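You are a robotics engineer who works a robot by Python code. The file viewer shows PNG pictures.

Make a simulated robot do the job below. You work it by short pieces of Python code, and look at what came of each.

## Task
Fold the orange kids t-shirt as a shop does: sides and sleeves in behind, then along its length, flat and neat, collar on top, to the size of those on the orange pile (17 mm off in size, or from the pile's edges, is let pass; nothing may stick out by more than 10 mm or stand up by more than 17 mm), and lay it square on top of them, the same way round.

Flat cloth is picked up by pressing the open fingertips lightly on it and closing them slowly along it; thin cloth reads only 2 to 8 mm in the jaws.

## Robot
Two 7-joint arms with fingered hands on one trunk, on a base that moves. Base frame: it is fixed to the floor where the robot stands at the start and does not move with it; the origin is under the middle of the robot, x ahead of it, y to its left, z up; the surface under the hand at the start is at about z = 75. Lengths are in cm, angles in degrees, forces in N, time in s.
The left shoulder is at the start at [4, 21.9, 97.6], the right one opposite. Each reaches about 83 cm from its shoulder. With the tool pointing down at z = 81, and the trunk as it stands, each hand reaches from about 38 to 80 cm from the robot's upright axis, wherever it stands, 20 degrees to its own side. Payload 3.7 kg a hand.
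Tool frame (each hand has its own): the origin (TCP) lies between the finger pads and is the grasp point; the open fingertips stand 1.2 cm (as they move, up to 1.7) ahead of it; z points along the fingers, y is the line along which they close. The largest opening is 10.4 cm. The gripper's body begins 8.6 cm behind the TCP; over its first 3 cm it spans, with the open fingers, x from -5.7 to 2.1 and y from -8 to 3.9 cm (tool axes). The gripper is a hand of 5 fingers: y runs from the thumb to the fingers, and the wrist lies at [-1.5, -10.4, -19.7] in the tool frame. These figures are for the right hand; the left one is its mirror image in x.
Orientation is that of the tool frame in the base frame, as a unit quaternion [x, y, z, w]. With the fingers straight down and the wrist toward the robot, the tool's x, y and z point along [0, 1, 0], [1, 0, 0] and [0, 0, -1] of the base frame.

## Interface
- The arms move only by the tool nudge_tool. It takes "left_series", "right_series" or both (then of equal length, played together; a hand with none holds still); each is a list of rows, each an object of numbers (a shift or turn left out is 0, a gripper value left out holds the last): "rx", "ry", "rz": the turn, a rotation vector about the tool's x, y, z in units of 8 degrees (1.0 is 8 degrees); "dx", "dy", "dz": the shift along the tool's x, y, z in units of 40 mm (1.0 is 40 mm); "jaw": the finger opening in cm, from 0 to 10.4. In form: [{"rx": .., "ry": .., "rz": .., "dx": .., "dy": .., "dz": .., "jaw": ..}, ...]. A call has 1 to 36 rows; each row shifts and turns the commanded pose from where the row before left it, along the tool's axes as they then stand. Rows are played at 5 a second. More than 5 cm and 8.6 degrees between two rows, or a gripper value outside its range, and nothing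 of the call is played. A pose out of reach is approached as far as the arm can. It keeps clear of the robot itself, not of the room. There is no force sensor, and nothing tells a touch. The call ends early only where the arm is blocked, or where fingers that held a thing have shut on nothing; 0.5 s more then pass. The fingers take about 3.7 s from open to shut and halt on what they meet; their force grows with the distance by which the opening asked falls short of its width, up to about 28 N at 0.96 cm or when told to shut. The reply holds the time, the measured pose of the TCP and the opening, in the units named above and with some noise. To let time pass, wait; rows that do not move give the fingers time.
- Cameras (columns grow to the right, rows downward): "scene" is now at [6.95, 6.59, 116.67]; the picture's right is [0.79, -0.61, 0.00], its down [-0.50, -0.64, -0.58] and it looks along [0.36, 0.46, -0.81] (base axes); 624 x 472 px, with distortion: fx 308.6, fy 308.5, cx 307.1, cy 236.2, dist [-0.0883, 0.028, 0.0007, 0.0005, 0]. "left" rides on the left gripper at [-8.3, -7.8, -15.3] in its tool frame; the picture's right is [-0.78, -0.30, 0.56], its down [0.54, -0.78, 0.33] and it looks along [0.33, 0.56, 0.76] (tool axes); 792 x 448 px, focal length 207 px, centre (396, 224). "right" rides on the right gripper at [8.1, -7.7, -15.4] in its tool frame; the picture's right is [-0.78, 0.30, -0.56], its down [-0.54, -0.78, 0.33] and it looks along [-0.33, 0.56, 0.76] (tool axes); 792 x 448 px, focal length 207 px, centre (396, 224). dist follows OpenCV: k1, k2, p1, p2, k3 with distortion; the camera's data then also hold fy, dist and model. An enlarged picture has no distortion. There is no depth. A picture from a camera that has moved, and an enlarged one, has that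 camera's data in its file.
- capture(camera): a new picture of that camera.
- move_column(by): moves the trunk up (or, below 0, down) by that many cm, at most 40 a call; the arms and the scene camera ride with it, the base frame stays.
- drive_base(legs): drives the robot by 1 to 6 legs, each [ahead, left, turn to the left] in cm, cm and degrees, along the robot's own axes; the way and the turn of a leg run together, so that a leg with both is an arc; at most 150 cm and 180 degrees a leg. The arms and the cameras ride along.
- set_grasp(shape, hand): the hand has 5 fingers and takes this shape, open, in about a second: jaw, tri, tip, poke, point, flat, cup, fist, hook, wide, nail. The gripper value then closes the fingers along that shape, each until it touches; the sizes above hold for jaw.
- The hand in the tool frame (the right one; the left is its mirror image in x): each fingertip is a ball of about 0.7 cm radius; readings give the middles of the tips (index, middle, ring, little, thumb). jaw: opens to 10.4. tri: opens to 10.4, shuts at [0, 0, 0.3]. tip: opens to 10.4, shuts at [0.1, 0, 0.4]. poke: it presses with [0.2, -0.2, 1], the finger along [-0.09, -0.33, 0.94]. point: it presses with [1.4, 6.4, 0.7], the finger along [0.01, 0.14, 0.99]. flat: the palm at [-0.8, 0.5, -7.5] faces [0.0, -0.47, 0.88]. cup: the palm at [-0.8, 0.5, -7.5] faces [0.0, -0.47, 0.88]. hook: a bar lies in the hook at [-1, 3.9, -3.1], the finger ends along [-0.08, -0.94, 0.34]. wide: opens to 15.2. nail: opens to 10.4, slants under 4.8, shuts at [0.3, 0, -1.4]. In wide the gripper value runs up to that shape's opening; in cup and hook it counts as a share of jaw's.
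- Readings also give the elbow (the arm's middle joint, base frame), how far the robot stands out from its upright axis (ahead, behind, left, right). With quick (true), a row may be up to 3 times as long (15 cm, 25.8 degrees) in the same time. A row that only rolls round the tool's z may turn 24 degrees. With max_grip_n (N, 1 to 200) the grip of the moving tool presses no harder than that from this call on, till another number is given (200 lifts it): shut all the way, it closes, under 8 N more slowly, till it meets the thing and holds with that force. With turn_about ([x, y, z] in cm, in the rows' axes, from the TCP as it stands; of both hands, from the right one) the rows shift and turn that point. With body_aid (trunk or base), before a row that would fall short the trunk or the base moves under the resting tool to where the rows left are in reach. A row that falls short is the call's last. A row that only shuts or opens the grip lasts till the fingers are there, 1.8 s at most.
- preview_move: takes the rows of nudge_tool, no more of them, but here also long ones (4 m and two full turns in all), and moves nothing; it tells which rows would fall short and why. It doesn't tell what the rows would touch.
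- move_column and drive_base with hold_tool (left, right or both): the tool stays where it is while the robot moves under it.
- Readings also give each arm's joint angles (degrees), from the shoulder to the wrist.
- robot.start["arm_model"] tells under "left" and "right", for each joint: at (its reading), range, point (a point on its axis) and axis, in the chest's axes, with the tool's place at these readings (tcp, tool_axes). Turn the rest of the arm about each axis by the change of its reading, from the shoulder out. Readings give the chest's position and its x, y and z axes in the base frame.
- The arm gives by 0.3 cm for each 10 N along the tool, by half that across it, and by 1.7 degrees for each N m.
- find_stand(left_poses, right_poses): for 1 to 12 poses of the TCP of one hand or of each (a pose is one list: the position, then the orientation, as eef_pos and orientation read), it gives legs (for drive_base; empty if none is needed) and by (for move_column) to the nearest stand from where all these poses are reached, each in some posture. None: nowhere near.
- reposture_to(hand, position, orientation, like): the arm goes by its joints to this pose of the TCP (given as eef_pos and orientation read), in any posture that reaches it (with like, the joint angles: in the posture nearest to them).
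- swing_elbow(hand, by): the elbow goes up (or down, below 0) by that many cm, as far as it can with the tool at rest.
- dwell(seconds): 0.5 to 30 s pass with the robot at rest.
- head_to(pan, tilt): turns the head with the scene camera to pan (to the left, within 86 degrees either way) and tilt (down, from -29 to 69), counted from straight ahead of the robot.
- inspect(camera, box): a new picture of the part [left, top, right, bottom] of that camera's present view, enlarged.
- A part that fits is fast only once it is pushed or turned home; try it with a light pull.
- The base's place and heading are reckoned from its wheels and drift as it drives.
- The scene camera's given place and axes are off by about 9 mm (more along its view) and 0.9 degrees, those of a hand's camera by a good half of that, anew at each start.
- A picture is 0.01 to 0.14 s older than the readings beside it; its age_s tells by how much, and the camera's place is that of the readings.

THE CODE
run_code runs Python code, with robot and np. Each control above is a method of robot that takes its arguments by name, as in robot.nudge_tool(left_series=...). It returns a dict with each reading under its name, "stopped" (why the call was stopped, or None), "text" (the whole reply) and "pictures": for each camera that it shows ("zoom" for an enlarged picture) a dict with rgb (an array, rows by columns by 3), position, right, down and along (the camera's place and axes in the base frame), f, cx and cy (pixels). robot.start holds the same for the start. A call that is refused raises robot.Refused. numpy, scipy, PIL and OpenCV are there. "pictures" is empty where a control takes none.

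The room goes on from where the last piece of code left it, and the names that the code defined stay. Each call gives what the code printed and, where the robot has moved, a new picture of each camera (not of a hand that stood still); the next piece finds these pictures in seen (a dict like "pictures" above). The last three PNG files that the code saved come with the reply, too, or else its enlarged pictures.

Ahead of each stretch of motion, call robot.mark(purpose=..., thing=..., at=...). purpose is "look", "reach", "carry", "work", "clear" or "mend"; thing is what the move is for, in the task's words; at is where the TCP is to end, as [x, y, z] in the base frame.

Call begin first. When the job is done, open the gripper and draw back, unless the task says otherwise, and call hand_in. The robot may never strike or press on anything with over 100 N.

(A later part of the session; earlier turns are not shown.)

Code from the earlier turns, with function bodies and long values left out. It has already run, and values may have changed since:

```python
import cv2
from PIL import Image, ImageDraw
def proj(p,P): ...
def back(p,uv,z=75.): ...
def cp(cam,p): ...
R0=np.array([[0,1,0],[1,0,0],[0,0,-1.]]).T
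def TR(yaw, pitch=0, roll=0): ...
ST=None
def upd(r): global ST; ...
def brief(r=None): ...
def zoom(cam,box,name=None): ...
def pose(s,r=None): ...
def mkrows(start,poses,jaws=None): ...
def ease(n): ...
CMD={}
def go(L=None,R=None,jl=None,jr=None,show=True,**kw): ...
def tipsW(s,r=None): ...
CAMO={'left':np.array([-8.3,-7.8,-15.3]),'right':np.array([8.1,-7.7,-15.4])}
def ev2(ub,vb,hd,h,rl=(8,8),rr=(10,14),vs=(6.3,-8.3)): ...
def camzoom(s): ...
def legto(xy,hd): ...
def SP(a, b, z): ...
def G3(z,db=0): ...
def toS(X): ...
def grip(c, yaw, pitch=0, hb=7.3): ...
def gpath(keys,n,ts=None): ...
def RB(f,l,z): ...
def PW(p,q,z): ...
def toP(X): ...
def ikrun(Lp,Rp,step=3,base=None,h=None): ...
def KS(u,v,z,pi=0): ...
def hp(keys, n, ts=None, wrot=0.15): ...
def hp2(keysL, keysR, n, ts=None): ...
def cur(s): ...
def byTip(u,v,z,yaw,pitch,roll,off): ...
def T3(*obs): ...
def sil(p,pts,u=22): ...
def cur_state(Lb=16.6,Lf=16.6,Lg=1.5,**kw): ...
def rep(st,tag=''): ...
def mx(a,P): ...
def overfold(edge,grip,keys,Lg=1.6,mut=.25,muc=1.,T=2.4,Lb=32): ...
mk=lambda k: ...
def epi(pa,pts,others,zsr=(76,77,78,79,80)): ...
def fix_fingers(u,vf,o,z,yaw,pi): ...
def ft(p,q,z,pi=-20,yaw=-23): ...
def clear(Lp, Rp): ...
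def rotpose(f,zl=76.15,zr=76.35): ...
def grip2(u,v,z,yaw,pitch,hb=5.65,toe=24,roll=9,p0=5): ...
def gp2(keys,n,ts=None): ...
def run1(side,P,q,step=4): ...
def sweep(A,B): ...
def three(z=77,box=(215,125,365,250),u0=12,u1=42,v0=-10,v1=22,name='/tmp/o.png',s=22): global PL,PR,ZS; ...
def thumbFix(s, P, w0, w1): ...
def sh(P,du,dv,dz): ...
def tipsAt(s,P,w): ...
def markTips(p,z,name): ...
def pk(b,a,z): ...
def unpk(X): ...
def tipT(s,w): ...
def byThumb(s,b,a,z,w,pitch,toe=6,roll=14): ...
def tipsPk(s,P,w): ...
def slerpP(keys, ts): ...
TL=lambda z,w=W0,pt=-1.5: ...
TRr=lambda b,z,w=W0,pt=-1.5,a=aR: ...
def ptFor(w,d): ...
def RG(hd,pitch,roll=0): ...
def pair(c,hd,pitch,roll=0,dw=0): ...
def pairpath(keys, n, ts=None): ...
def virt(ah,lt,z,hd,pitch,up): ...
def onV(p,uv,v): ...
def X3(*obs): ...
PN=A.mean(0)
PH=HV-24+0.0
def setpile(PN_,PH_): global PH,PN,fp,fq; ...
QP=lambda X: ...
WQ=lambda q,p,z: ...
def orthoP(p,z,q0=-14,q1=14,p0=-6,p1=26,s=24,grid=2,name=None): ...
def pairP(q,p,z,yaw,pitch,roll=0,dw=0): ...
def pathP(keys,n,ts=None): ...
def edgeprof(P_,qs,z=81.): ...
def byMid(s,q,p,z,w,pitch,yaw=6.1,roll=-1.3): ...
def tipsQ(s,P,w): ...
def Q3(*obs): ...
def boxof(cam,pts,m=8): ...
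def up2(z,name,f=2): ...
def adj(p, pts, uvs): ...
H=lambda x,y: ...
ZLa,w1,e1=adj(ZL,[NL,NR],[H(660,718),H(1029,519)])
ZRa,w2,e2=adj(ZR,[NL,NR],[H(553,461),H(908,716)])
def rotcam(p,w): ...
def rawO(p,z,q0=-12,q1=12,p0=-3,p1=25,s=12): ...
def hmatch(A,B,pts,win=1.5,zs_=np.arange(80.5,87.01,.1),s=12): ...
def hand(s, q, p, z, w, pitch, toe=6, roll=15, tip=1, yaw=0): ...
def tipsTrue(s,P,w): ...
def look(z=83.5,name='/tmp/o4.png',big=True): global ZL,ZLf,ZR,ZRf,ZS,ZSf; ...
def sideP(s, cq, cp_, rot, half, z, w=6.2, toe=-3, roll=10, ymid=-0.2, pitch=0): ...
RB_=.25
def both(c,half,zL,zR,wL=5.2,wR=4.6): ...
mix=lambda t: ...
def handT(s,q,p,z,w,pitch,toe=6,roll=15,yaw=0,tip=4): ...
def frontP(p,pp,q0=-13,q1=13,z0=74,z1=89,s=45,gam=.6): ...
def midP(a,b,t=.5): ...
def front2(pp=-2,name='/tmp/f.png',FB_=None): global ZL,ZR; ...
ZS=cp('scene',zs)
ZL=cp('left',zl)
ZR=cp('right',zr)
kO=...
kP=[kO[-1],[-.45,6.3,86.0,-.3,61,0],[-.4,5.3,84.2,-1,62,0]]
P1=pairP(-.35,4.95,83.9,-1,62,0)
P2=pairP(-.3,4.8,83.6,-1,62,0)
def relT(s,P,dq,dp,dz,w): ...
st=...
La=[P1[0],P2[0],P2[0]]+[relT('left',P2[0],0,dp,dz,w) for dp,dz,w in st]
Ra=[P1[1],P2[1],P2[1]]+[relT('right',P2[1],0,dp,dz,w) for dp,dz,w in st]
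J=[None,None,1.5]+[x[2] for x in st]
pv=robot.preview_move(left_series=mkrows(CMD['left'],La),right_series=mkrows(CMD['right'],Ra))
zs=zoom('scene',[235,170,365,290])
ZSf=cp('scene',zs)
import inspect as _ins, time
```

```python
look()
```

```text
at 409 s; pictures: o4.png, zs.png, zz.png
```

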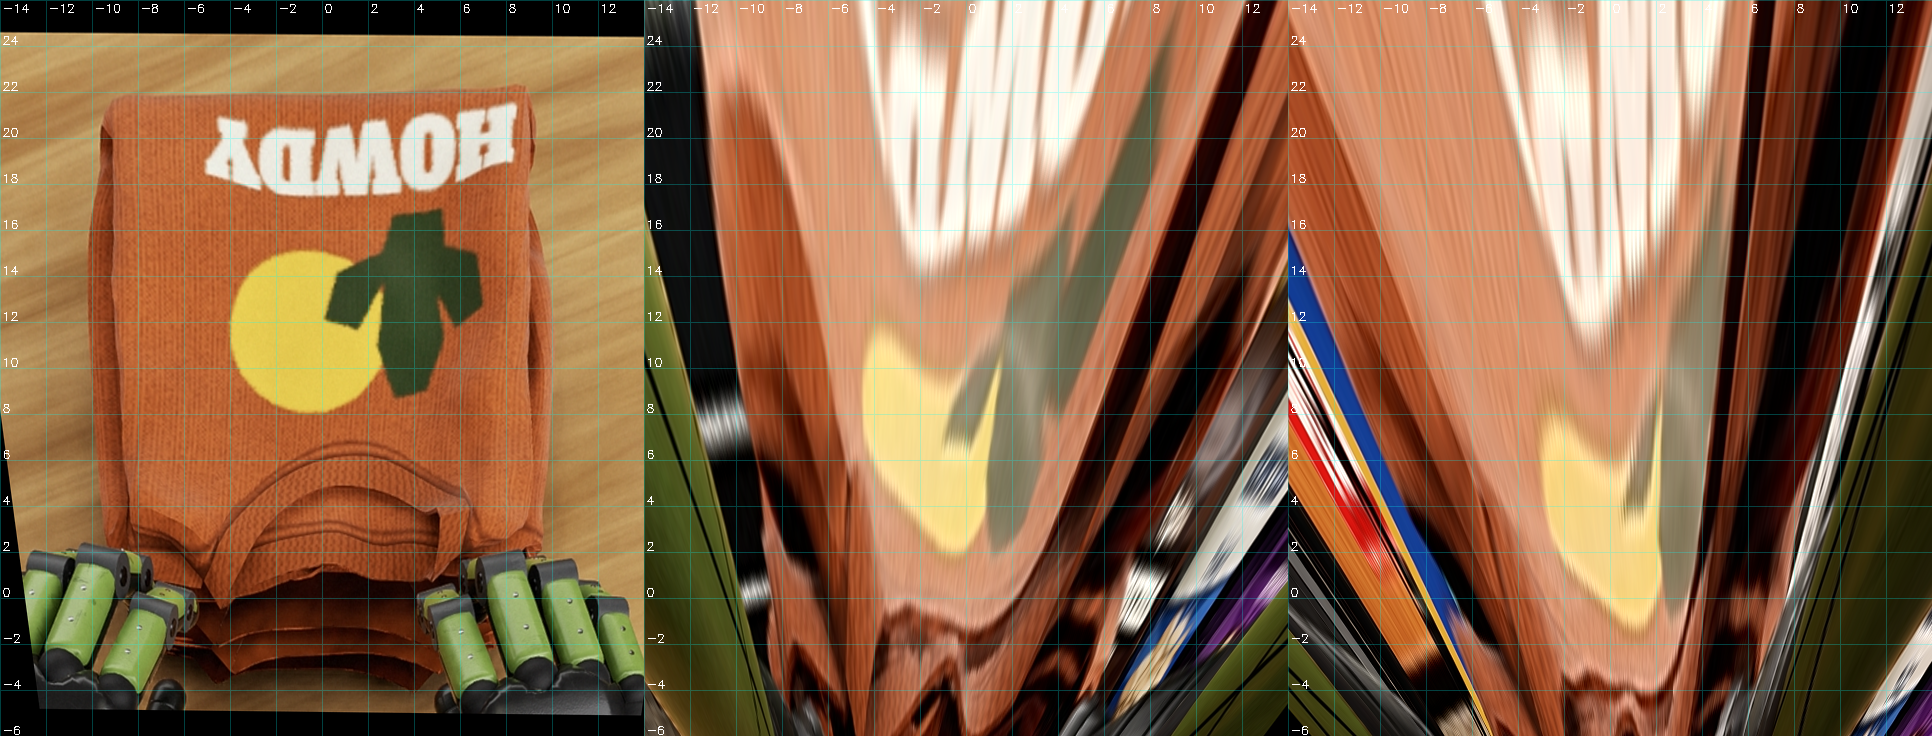

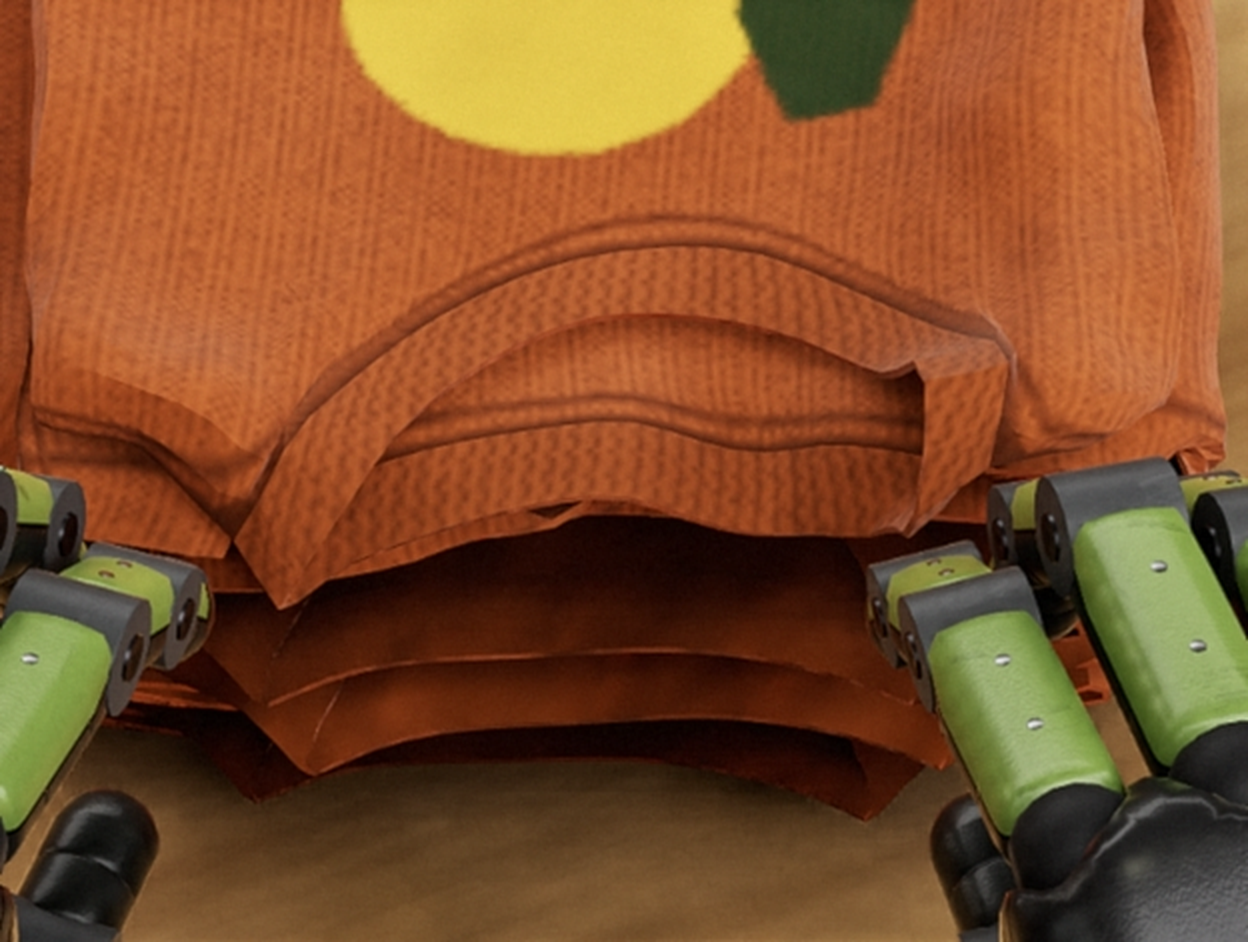

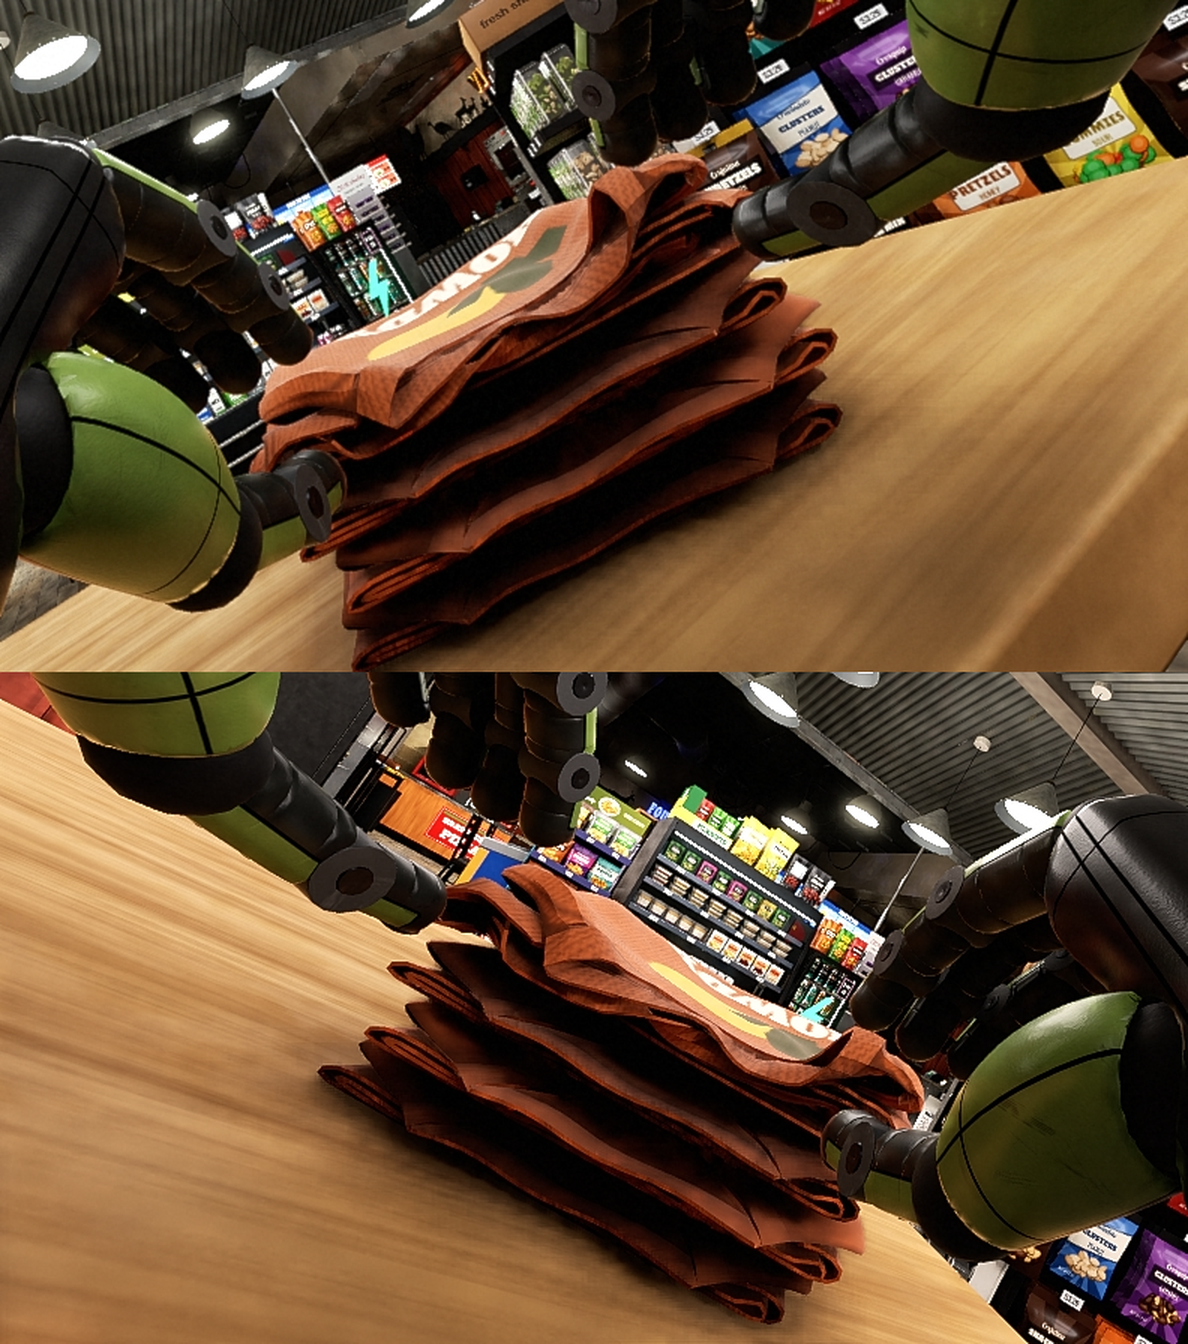

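```python
import os,glob
fs=sorted(glob.glob('/tmp/*.png'),key=os.path.getmtime)
for f in fs: print(f,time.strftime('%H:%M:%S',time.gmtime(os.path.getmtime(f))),end=' | ')
print()
G=globals()
pv=[k for k,v in G.items() if isinstance(v,dict) and 'rgb' in v]
print([(k,np.round(G[k]['position'],0).tolist()) for k in pv])
s=robot.capture(camera='scene')['pictures']['scene'];up2(s,'/tmp/s_all.png');print(QP(np.array(s['position'])))
```

```text
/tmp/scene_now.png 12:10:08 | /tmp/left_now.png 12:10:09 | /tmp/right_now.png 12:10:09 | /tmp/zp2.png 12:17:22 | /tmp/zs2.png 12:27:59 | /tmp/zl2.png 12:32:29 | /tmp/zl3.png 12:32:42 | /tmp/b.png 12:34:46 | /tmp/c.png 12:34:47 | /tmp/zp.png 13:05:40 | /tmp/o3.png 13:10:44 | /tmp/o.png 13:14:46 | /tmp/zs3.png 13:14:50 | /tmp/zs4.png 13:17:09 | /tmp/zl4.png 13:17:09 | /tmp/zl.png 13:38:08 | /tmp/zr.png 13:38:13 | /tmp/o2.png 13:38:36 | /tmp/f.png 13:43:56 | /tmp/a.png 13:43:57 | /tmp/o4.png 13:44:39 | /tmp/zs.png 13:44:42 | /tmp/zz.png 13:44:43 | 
[('p', [54.0, 30.0, 100.0]), ('S1', [8.0, 18.0, 133.0]), ('z1', [10.0, 0.0, 117.0]), ('z2', [37.0, 22.0, 92.0]), ('za', [6.0, 19.0, 134.0]), ('zb', [6.0, 19.0, 134.0]), ('zc', [26.0, 41.0, 118.0]), ('S2', [8.0, 18.0, 133.0]), ('zr', [44.0, -21.0, 114.0]), ('zl', [45.0, -14.0, 114.0]), ('zs_', [6.0, 22.0, 117.0]), ('zs6', [6.0, 22.0, 117.0]), ('PL', [56.0, 34.0, 95.0]), ('zs8', [6.0, 22.0, 117.0]), ('zs9', [6.0, 22.0, 117.0]), ('zl9', [50.0, 42.0, 109.0]), ('zsA', [6.0, 22.0, 117.0]), ('zrA', [56.0, 23.0, 109.0]), ('S_', [8.0, 18.0, 133.0]), ('L_', [30.0, 31.0, 112.0]), ('R_', [31.0, 22.0, 111.0]), ('zsB', [6.0, 22.0, 117.0]), ('zsD', [0.0, 33.0, 117.0]), ('l', [23.0, -13.0, 122.0]), ('zs', [0.0, -10.0, 137.0]), ('zsG', [0.0, 33.0, 134.0]), ('zlG', [48.0, 42.0, 117.0]), ('zrG', [42.0, 40.0, 117.0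]), ('zlI', [22.0, -12.0, 121.0]), ('zrI', [21.0, -18.0, 121.0]), ('zsI', [3.0, -12.0, 134.0]), ('zsJ', [3.0, -12.0, 134.0]), ('zlK', [25.0, -12.0, 122.0]), ('zrK', [24.0, -18.0, 122.0]), ('zsL', [1.0, 31.0, 134.0]), ('zs2', [6.0, 19.0, 134.0]), ('zs1', [6.0, 19.0, 134.0]), ('zl2', [51.0, 41.0, 102.0]), ('zl3', [51.0, 41.0, 102.0]), ('zp', [0.0, -11.0, 137.0]), ('P_', [45.0, -21.0, 113.0]), ('zp2', [6.0, 19.0, 134.0]), ('zp3', [6.0, 19.0, 134.0]), ('P3', [8.0, 18.0, 133.0]), ('zp4', [6.0, 19.0, 134.0]), ('zsH', [6.0, 19.0, 134.0]), ('ZL', [16.0, -9.0, 86.0]), ('ZR', [16.0, -15.0, 85.0]), ('ZS', [2.0, -12.0, 136.0]), ('PS', [9.0, 18.0, 123.0]), ('PR', [58.0, 28.0, 96.0]), ('ZS2', [2.0, -12.0, 136.0]), ('ZL3', [52.0, 41.0, 103.0]), ('ZP', [2.0, -12.0, 136.0]), ('zs3', [0.0, -11.0, 137.0]), ('zs4', [0.0, -11.0, 137.0]), ('ZS4', [2.0, -12.0, 136.0]), ('zl4', [25.0, -13.0, 96.0]), ('ZL4', [26.0, -13.0, 97.0]), ('ZLa', [33.0, -11.0, 110.0]), ('ZRa', [31.0, -19.0, 108.0]), ('ZSf', [2.0, -12.0, 136.0]), ('ZLf', [16.0, -9.0, 86.0]), ('ZRf', [16.0, -15.0, 85.0])]
[  0.06 -37.9  136.86]
at 409 s; pictures: s_all.png
```

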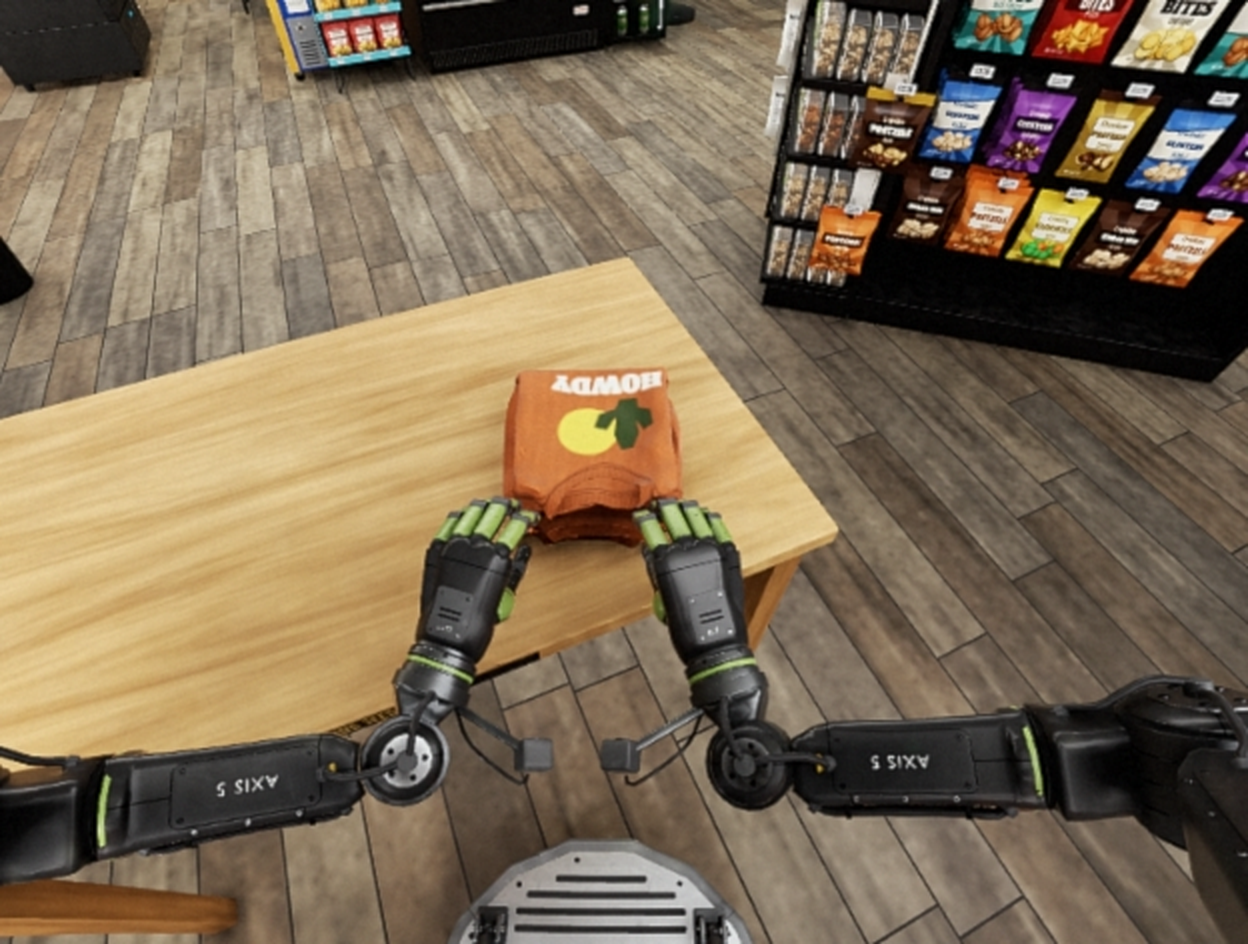

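View /tmp/o3.png

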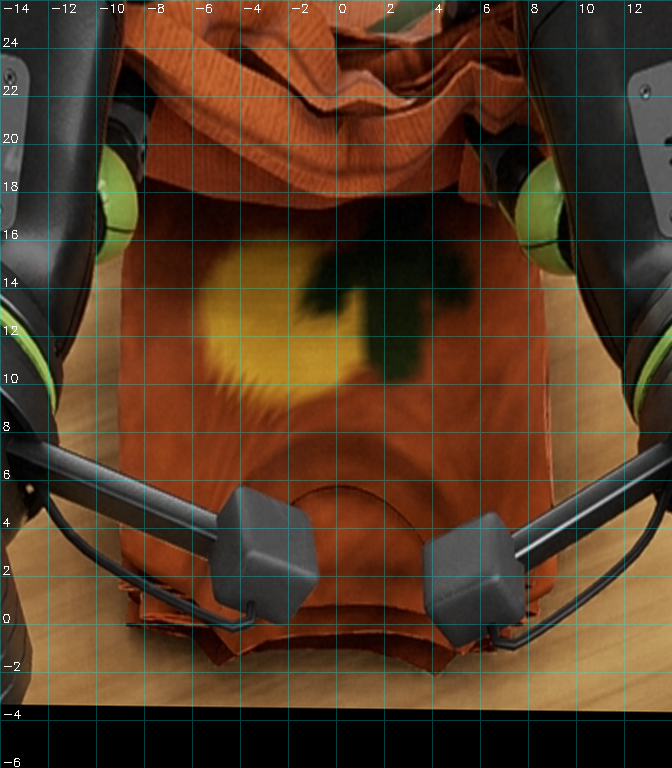

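View /tmp/o.png

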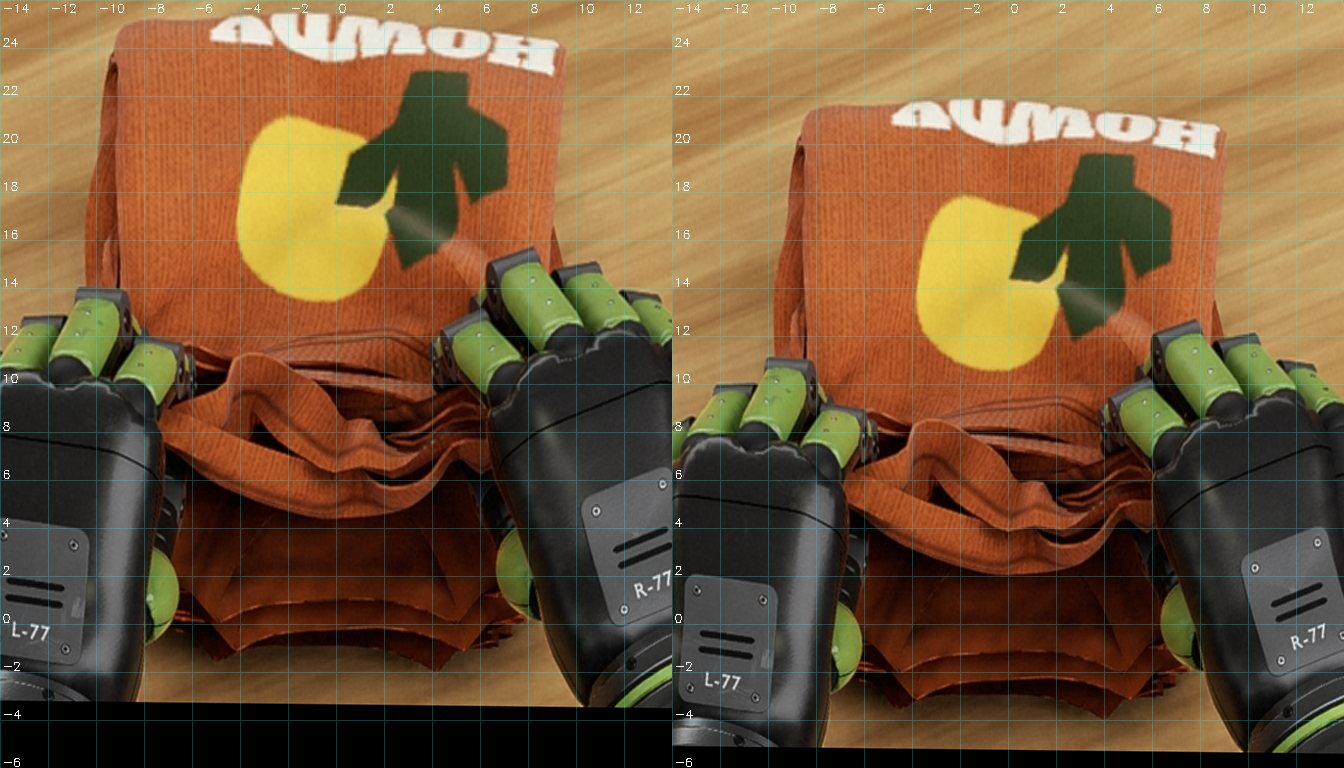

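View /tmp/zl.png

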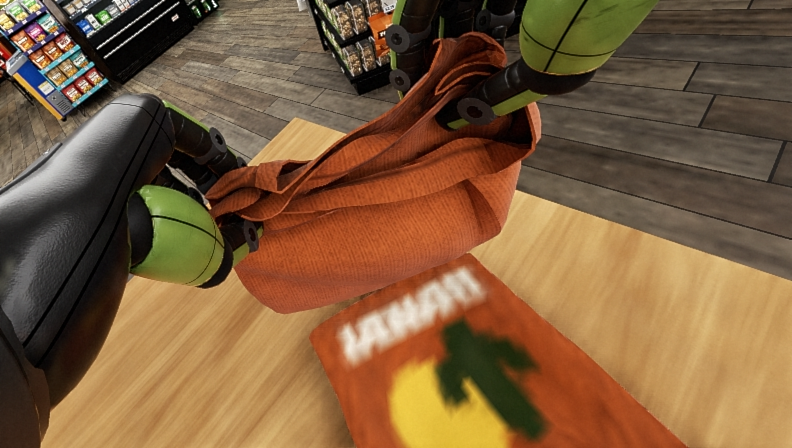

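View /tmp/f.png

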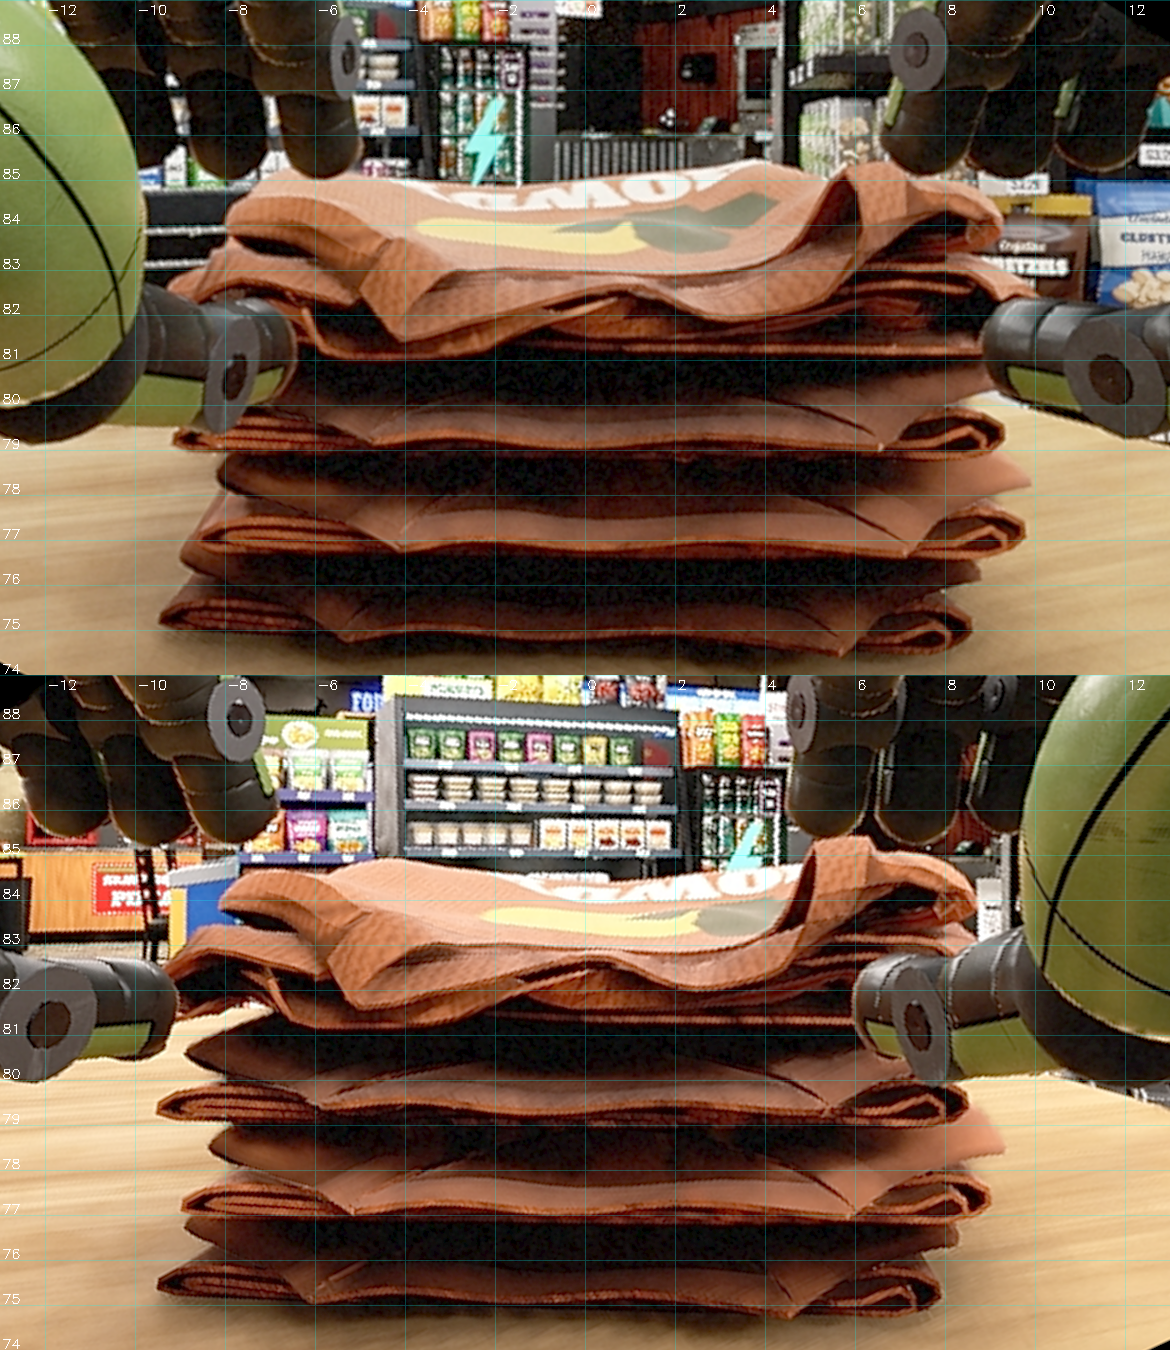

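View /tmp/c.png

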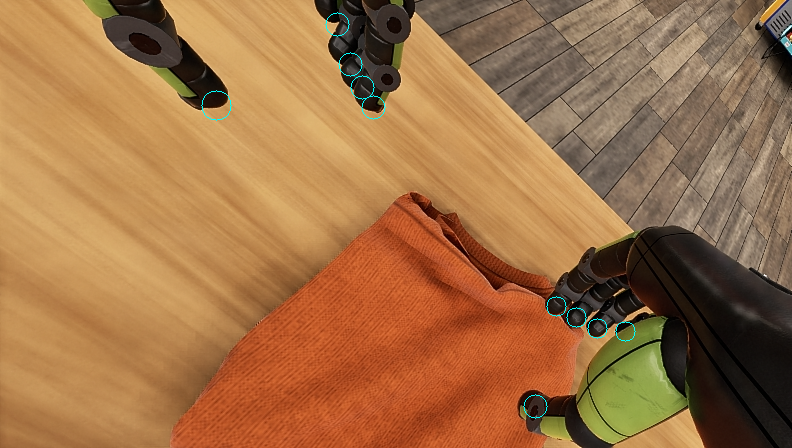

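```python
robot.mark(purpose='reach',thing='side folds of the orange t-shirt',at=WQ(20,8,85).round(1).tolist())
try:
    r=upd(robot.set_grasp(shape='flat',hand='both'))
except robot.Refused as e:
    print(e)
    r=upd(robot.set_grasp(shape='flat',hand='left'));r=upd(robot.set_grasp(shape='flat',hand='right'))
brief()
for s in('left','right'): print(s,[j['range'] for j in robot.start['arm_model'][s]['joints']] if 'joints' in robot.start['arm_model'][s] else robot.start['arm_model'][s])
print(ST['trunk travel left (down, up)'],ST['stands out'])
S=cp('scene',robot.capture(camera='scene')['pictures']['scene'])
print([QP(x).round(1) for x in back(S,np.array([[315,129.],[418,266],[0,210],[200,352]]),75.1)])
```

```text
no such shape or hand
t 411.3 stopped None base [-9.88, -8.94, -10.3] chest [-10.08, -8.62, 117.45]
left [35.29, -9.68, 84.38] y [ 0.44 -0.19  0.88] z [ 0.77 -0.42 -0.48] open 9.61 q [26.5, 40.9, -84.1, 108.3, -77.6, -62.7, 116.9] elbow [12.4, 29.1, 94.99]
   tips [[-1.17, 9.55, -2.52], [0.99, 10.6, -2.02], [3.33, 9.81, -2.41], [5.5, 7.59, -3.67], [-4.06, 5.6, -4.69]]
right [33.21, -21.71, 84.55] y [0.48 0.02 0.88] z [ 0.87  0.1  -0.48] open 9.61 q [38.1, 37.1, -98.3, 107.7, -70.5, -73.0, 115.8] elbow [2.5, -51.09, 96.5]
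   tips [[1.11, 9.23, -1.94], [-1.01, 9.92, -1.27], [-3.28, 9.54, -2.05], [-5.51, 6.94, -2.96], [4.57, 5.39, -4.74]]
left {'at': [42.05, 108.14, -6.17, 99.31, 107.78, -86.24, 7.11], 'range': [[-66.0, 170.0], [-23.0, 147.0], [-147.0, 147.0], [2.0, 144.0], [-164.0, 164.0], [-115.0, 115.0], [-172.0, 172.0]], 'point': [[3.99, 14.85, 0.09], [3.99, 21.7, 0.11], [2.0, 30.74, 2.32], [-1.01, 51.9, 8.68], [6.61, 52.64, 14.44], [23.13, 50.21, 25.28], [26.45, 50.21, 20.9]], 'axis': [[0.0, -1.0, -0.0022], [0.7425, -0.0014, 0.6698], [0.2085, -0.9498, -0.2332], [0.5531, 0.3111, -0.7728], [-0.8297, 0.1219, -0.5447], [-0.0972, -0.9925, -0.074], [-0.6029, -0.0005, 0.7978]], 'slides': [False, False, False, False, False, False, False], 'tcp': [33.6, 48.72, 5.57], 'tool_axes': [[-0.0015, 1.0, -0.0005], [1.0, 0.0015, 0.0014], [0.0014, -0.0005, -1.0]]}
right {'at': [122.36, 13.94, -75.08, 93.36, -93.19, 103.9, -101.47], 'range': [[-66.0, 170.0], [-23.0, 147.0], [-147.0, 147.0], [2.0, 144.0], [-164.0, 164.0], [-115.0, 115.0], [-172.0, 172.0]], 'point': [[3.99, -15.27, 0.03], [3.99, -22.12, 0.01], [11.79, -24.43, 4.95], [30.11, -27.93, 17.17], [31.85, -19.4, 21.18], [32.06, -0.49, 27.41], [35.33, -0.46, 22.98]], 'axis': [[0.0, -1.0, -0.0022], [0.5354, 0.0018, -0.8446], [0.8197, -0.242, 0.5191], [-0.5697, -0.2515, 0.7824], [0.0106, 0.9497, 0.313], [-0.7887, 0.2004, -0.5811], [0.5941, 0.0055, -0.8044]], 'slides': [False, False, False, False, False, False, False], 'tcp': [42.31, 1.13, 7.59], 'tool_axes': [[-0.002, 1.0, 0.0054], [1.0, 0.0021, -0.0097], [-0.0097, 0.0054, -0.9999]]}
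[-41.2, 5.9] [50.0, 34.0, 48.0, 46.0]
[array([ 6. , 59.8, 75.1]), array([28.7,  2.8, 75.1]), array([-85.6,  22.5,  75.1]), array([-19.1, -16.8,  75.1])]
at 411 s; pictures: scene, right, left
```

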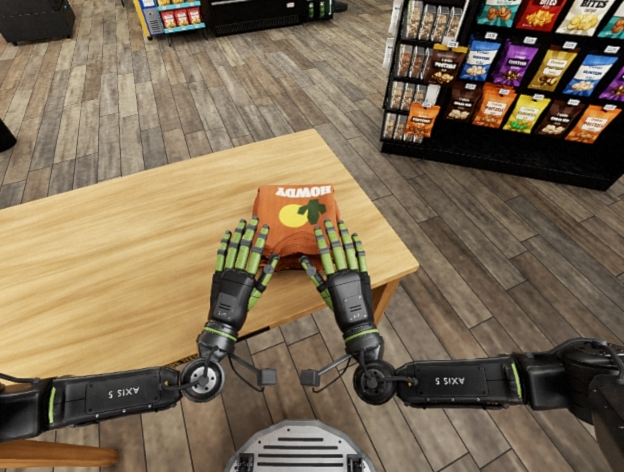

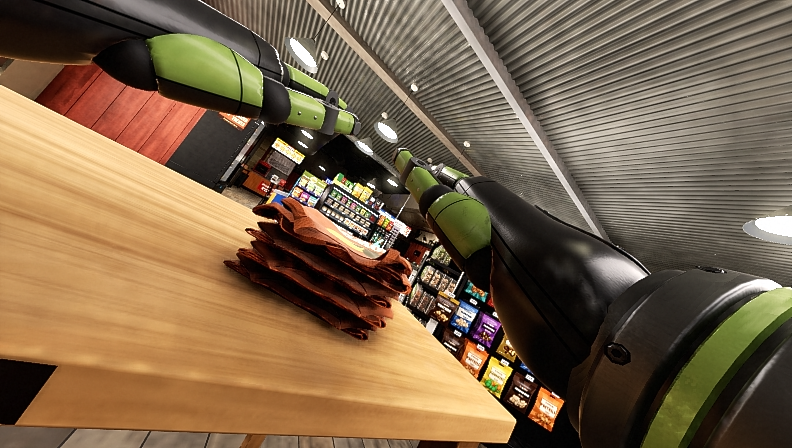

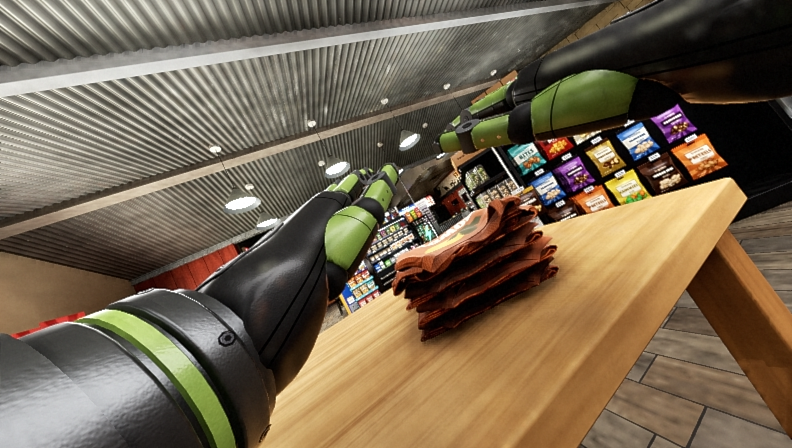

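```python
r=robot.capture(camera='left');print([k for k in r if 'finger' in k],r.get('right_fingertips'))
FT=np.array([[1.17,9.55,-2.52],[-.99,10.6,-2.02],[-3.33,9.81,-2.41],[-5.5,7.59,-3.67],[4.06,5.6,-4.69]])
def ftip(s): return FT*[1 if s=='right' else -1,1,1]
def flatP(s,q,p,z,yaw,down,roll=0,tip=1):
    # flat hand by one fingertip; yaw>0 inward, down: slope of the fingers
    sg=1 if s=='right' else -1
    Rm=TR(PH+sg*yaw,28.1-down,sg*roll);return (WQ(q-(RB_ if s=='right' else 0),p,z)-Rm@ftip(s)[tip],Rm)
def ftipsQ(s,P): return np.array([QP(P[0]+P[1]@t) for t in ftip(s)])
print(RB_)
for s in('left','right'): print(ftipsQ(s,CMD[s]).round(1))
def planIn(yaw=64,down=8,p=12.5,z=83.2):
    out={}
    for s,sg in(('left',-1),('right',1)):
        keys=[CMD[s],flatP(s,sg*13,4,92,25,-12,6),flatP(s,sg*15.5,9.5,86.5,52,4,1),flatP(s,sg*14.3,p-.8,z,yaw,down)]
        out[s]=slerpP(keys,ease(14))
    return out['left'],out['right']
Lp,Rp=planIn();print(mx(CMD['left'],Lp),mx(CMD['right'],Rp));ikrun(Lp,Rp,2)
for P in Rp[::2]+Rp[-1:]: print(ftipsQ('right',P)[[1,4]].round(1).tolist(),'wrist',QP(P[0]+P[1]@[-1.5,-10.4,-19.7]).round(1),'cam',QP(P[0]+P[1]@CAMO['right']).round(1))
ext=lambda s,sg:[flatP(s,sg*q,p,83,64,8) for q,p in((11,12.5),(8,12.5),(7,12.5),(11,15),(11,18),(7.5,18))]
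pv=robot.preview_move(left_series=mkrows(CMD['left'],Lp+ext('left',-1)),right_series=mkrows(CMD['right'],Rp+ext('right',1)));print(pv['text'][:900])
```

```text
[] None
0.25
[[ -5.   -1.4  94.1]
 [ -6.8   0.1  94.7]
 [ -9.2   0.2  94.1]
 [-11.9  -1.3  92.7]
 [ -3.3  -5.9  91.8]]
[[ 4.3 -1.5 94.2]
 [ 6.1  0.  94.8]
 [ 8.6 -0.  94.2]
 [11.2 -1.6 92.8]
 [ 2.4 -5.9 91.8]]
(np.float64(2.4), np.float64(7.4)) (np.float64(2.43), np.float64(7.45))
[ 28.  47. -84. 114. -70. -58. 115.] [ 41.  43. -99. 113. -65. -67. 116.] 0.01 arms 16.5 cams 11.9
[ 33.  56. -83. 118. -58. -47. 115.] [ 46.  53. -99. 118. -56. -55. 118.] 0.01 arms 23.1 cams 20.9
[ 39.  64. -83. 117. -49. -32. 117.] [ 52.  61. -99. 117. -50. -37. 122.] 0.01 arms 30.4 cams 31.4
[ 41.  67. -77. 107. -53.  -5. 120.] [ 54.  65. -92. 106. -60. -10. 131.] 0.06 arms 38.1 cams 43.9
[ 40.  61. -67.  91. -50.  20. 109.] [ 44.  59. -70.  90. -52.  20. 112.] 0.02 arms 43.0 cams 53.3
[ 45.  53. -66.  76. -49.  36. 102.] [ 47.  51. -68.  75. -50.  36. 103.] 0.01 arms 43.8 cams 57.6
[ 48.  47. -66.  65. -49.  45.  96.] [ 50.  45. -68.  64. -50.  45.  96.] 0.01 arms 43.8 cams 59.5
[[6.9, 0.4, 94.6], [3.3, -5.7, 91.9]] wrist [ 14.3 -24.5  85.7] cam [  3.7 -22.3  86.2]
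[[9.3, 1.8, 93.8], [6.1, -4.8, 91.9]] wrist [ 18.3 -23.6  88.6] cam [  7.6 -22.   88.6]
[[12.1, 3.6, 92.4], [9.6, -3.5, 91.5]] wrist [ 23.5 -21.3  91.4] cam [ 12.7 -20.8  91. ]
[[14.5, 5.7, 90.6], [13.1, -1.8, 90.5]] wrist [ 29.4 -17.2  93.2] cam [ 18.7 -18.3  92.2]
[[15.4, 8.2, 88.2], [15.7, 0.6, 88.5]] wrist [ 34.5 -10.7  94.1] cam [ 24.5 -14.2  91.9]
[[15.1, 9.9, 85.9], [16.7, 2.5, 86.5]] wrist [36.8 -4.9 93.9] cam [ 27.8 -10.3  91.1]
[[14.4, 11.3, 83.8], [16.9, 4.2, 84.6]] wrist [37.4 -0.5 93. ] cam [29.3 -7.  89.9]
[[14.1, 11.7, 83.2], [16.9, 4.7, 84.0]] wrist [37.5  0.8 92.6] cam [29.6 -6.  89.5]
every row is in reach
left fingertips at the last pose, as now bent (base frame): [[54.1, -11.8, 83.1], [56.6, -12.2, 83.0], [58.4, -10.7, 83.1], [59.9, -7.7, 83.5], [50.1, -8.2, 83.8]]
right fingertips at the last pose, as now bent (base frame): [[51.7, -26.6, 82.4], [53.9, -27.1, 82.1], [55.4, -29.0, 82.7], [55.6, -32.4, 82.7], [46.2, -28.3, 83.7]]
at 411 s; pictures: scene
```

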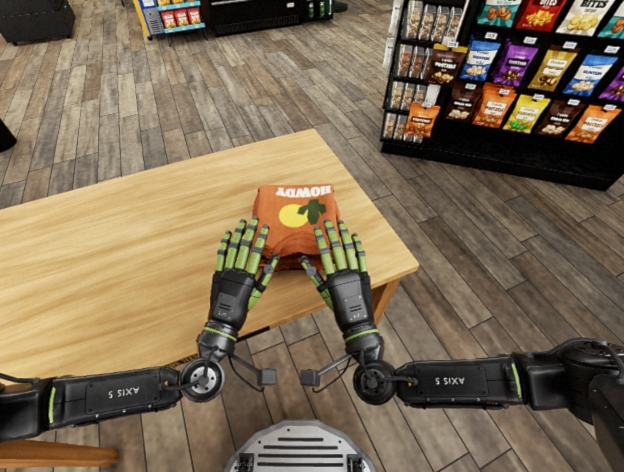

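```python
robot.mark(purpose='reach',thing='side folds of the orange t-shirt',at=Rp[-1][0].round(1).tolist())
r=go(Lp,Rp)
SBL=[WQ(q,p,z) for q in(-11,0) for p in(-2,23) for z in(79,87)];SBR=[WQ(q,p,z) for q in(11,0) for p in(-2,23) for z in(79,87)]
def sideV(p,qq,sg,p0=-3,p1=24,z0=78,z1=88,s=46,gam=.65):
    Hh=int((z1-z0)*s);W=int((p1-p0)*s);Z=z1-(np.arange(Hh)+.5)/s;Pv=p0+(np.arange(W)+.5)/s
    X=PN+Pv[None,:,None]*fp+qq*fq+Z[:,None,None]*np.array([0,0,1.]);uv=proj(p,X).astype(np.float32)
    im=cv2.remap(np.ascontiguousarray(p['rgb']),uv[...,0],uv[...,1],cv2.INTER_CUBIC);im=(255*(im/255.)**gam).astype(np.uint8);ov=im.copy()
    for z in range(int(z0),int(z1)+1): cv2.line(ov,(0,int((z1-z)*s)),(W,int((z1-z)*s)),(0,255,255),1)
    for q in range(int(p0)+1,int(p1)+1,2): cv2.line(ov,(int((q-p0)*s),0),(int((q-p0)*s),Hh),(0,255,255),1)
    im=cv2.addWeighted(ov,.22,im,.78,0)
    for z in range(int(z0),int(z1)+1): cv2.putText(im,str(z),(2,int((z1-z)*s)-2),0,.45,(255,255,255),1)
    for q in range(int(p0)+1,int(p1)+1,2): cv2.putText(im,str(q),(int((q-p0)*s)+2,14),0,.45,(255,255,255),1)
    return im
def sides(ql=-9.5,qr=9.2,zo=(82.3,84)):
    global ZL,ZR,ZS
    zl=zoom('left',boxof('left',SBL,2));zr=zoom('right',boxof('right',SBR,2));ZL=rotcam(cp('left',zl),w1);ZR=rotcam(cp('right',zr),w2)
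    Image.fromarray(np.vstack([sideV(ZL,ql,-1),sideV(ZR,qr,1)])).save('/tmp/sv.png')
    zs=zoom('scene',[235,175,361,280]);ZS=cp('scene',zs)
    Image.fromarray(np.hstack([orthoP(ZS,z,q0=-15,q1=15,p0=-4,p1=25,s=30,grid=1) for z in zo])).save('/tmp/o4.png')
    print([QP(np.array(p['position'])).round(1) for p in(ZL,ZR,ZS)])
sides()
```

```text
t 414.7 stopped None base [-9.88, -8.94, -10.3] chest [-9.89, -8.66, 117.45]
left [47.87, 4.13, 77.57] y [ 0.26 -0.9   0.34] z [ 0.1  -0.33 -0.94] open 9.61 q [43.1, 45.5, -56.0, 65.3, -58.3, 48.1, 99.3] elbow [18.1, 30.3, 101.21]
   tips [[-1.17, 9.55, -2.52], [0.99, 10.6, -2.02], [3.33, 9.81, -2.41], [5.48, 7.5, -3.61], [-4.06, 5.6, -4.69]]
right [40.68, -39.42, 77.66] y [0.55 0.76 0.34] z [ 0.2   0.28 -0.94] open 9.61 q [42.6, 41.9, -52.1, 63.9, -63.8, 50.4, 101.2] elbow [3.5, -53.71, 100.18]
   tips [[1.17, 9.55, -2.49], [-1.12, 10.59, -1.88], [-3.28, 9.77, -2.34], [-5.45, 7.6, -3.65], [3.98, 5.57, -4.72]]
left uvz [51.03 -6.85 77.57] err [ 0.12  0.03 -0.09] [-0.02 -0.02 -0.15] open 9.61
right uvz [ 91.86 -23.64  77.66] err [ 0.21  0.   -0.  ] [-0.19 -0.14 -0.12] open 9.61
[array([-29.4,  -6.1,  90.3]), array([29.1, -5.6, 88.6]), array([  1.4, -35.5, 136.2])]
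at 415 s; pictures: scene, right, left, sv.png, o4.png
```

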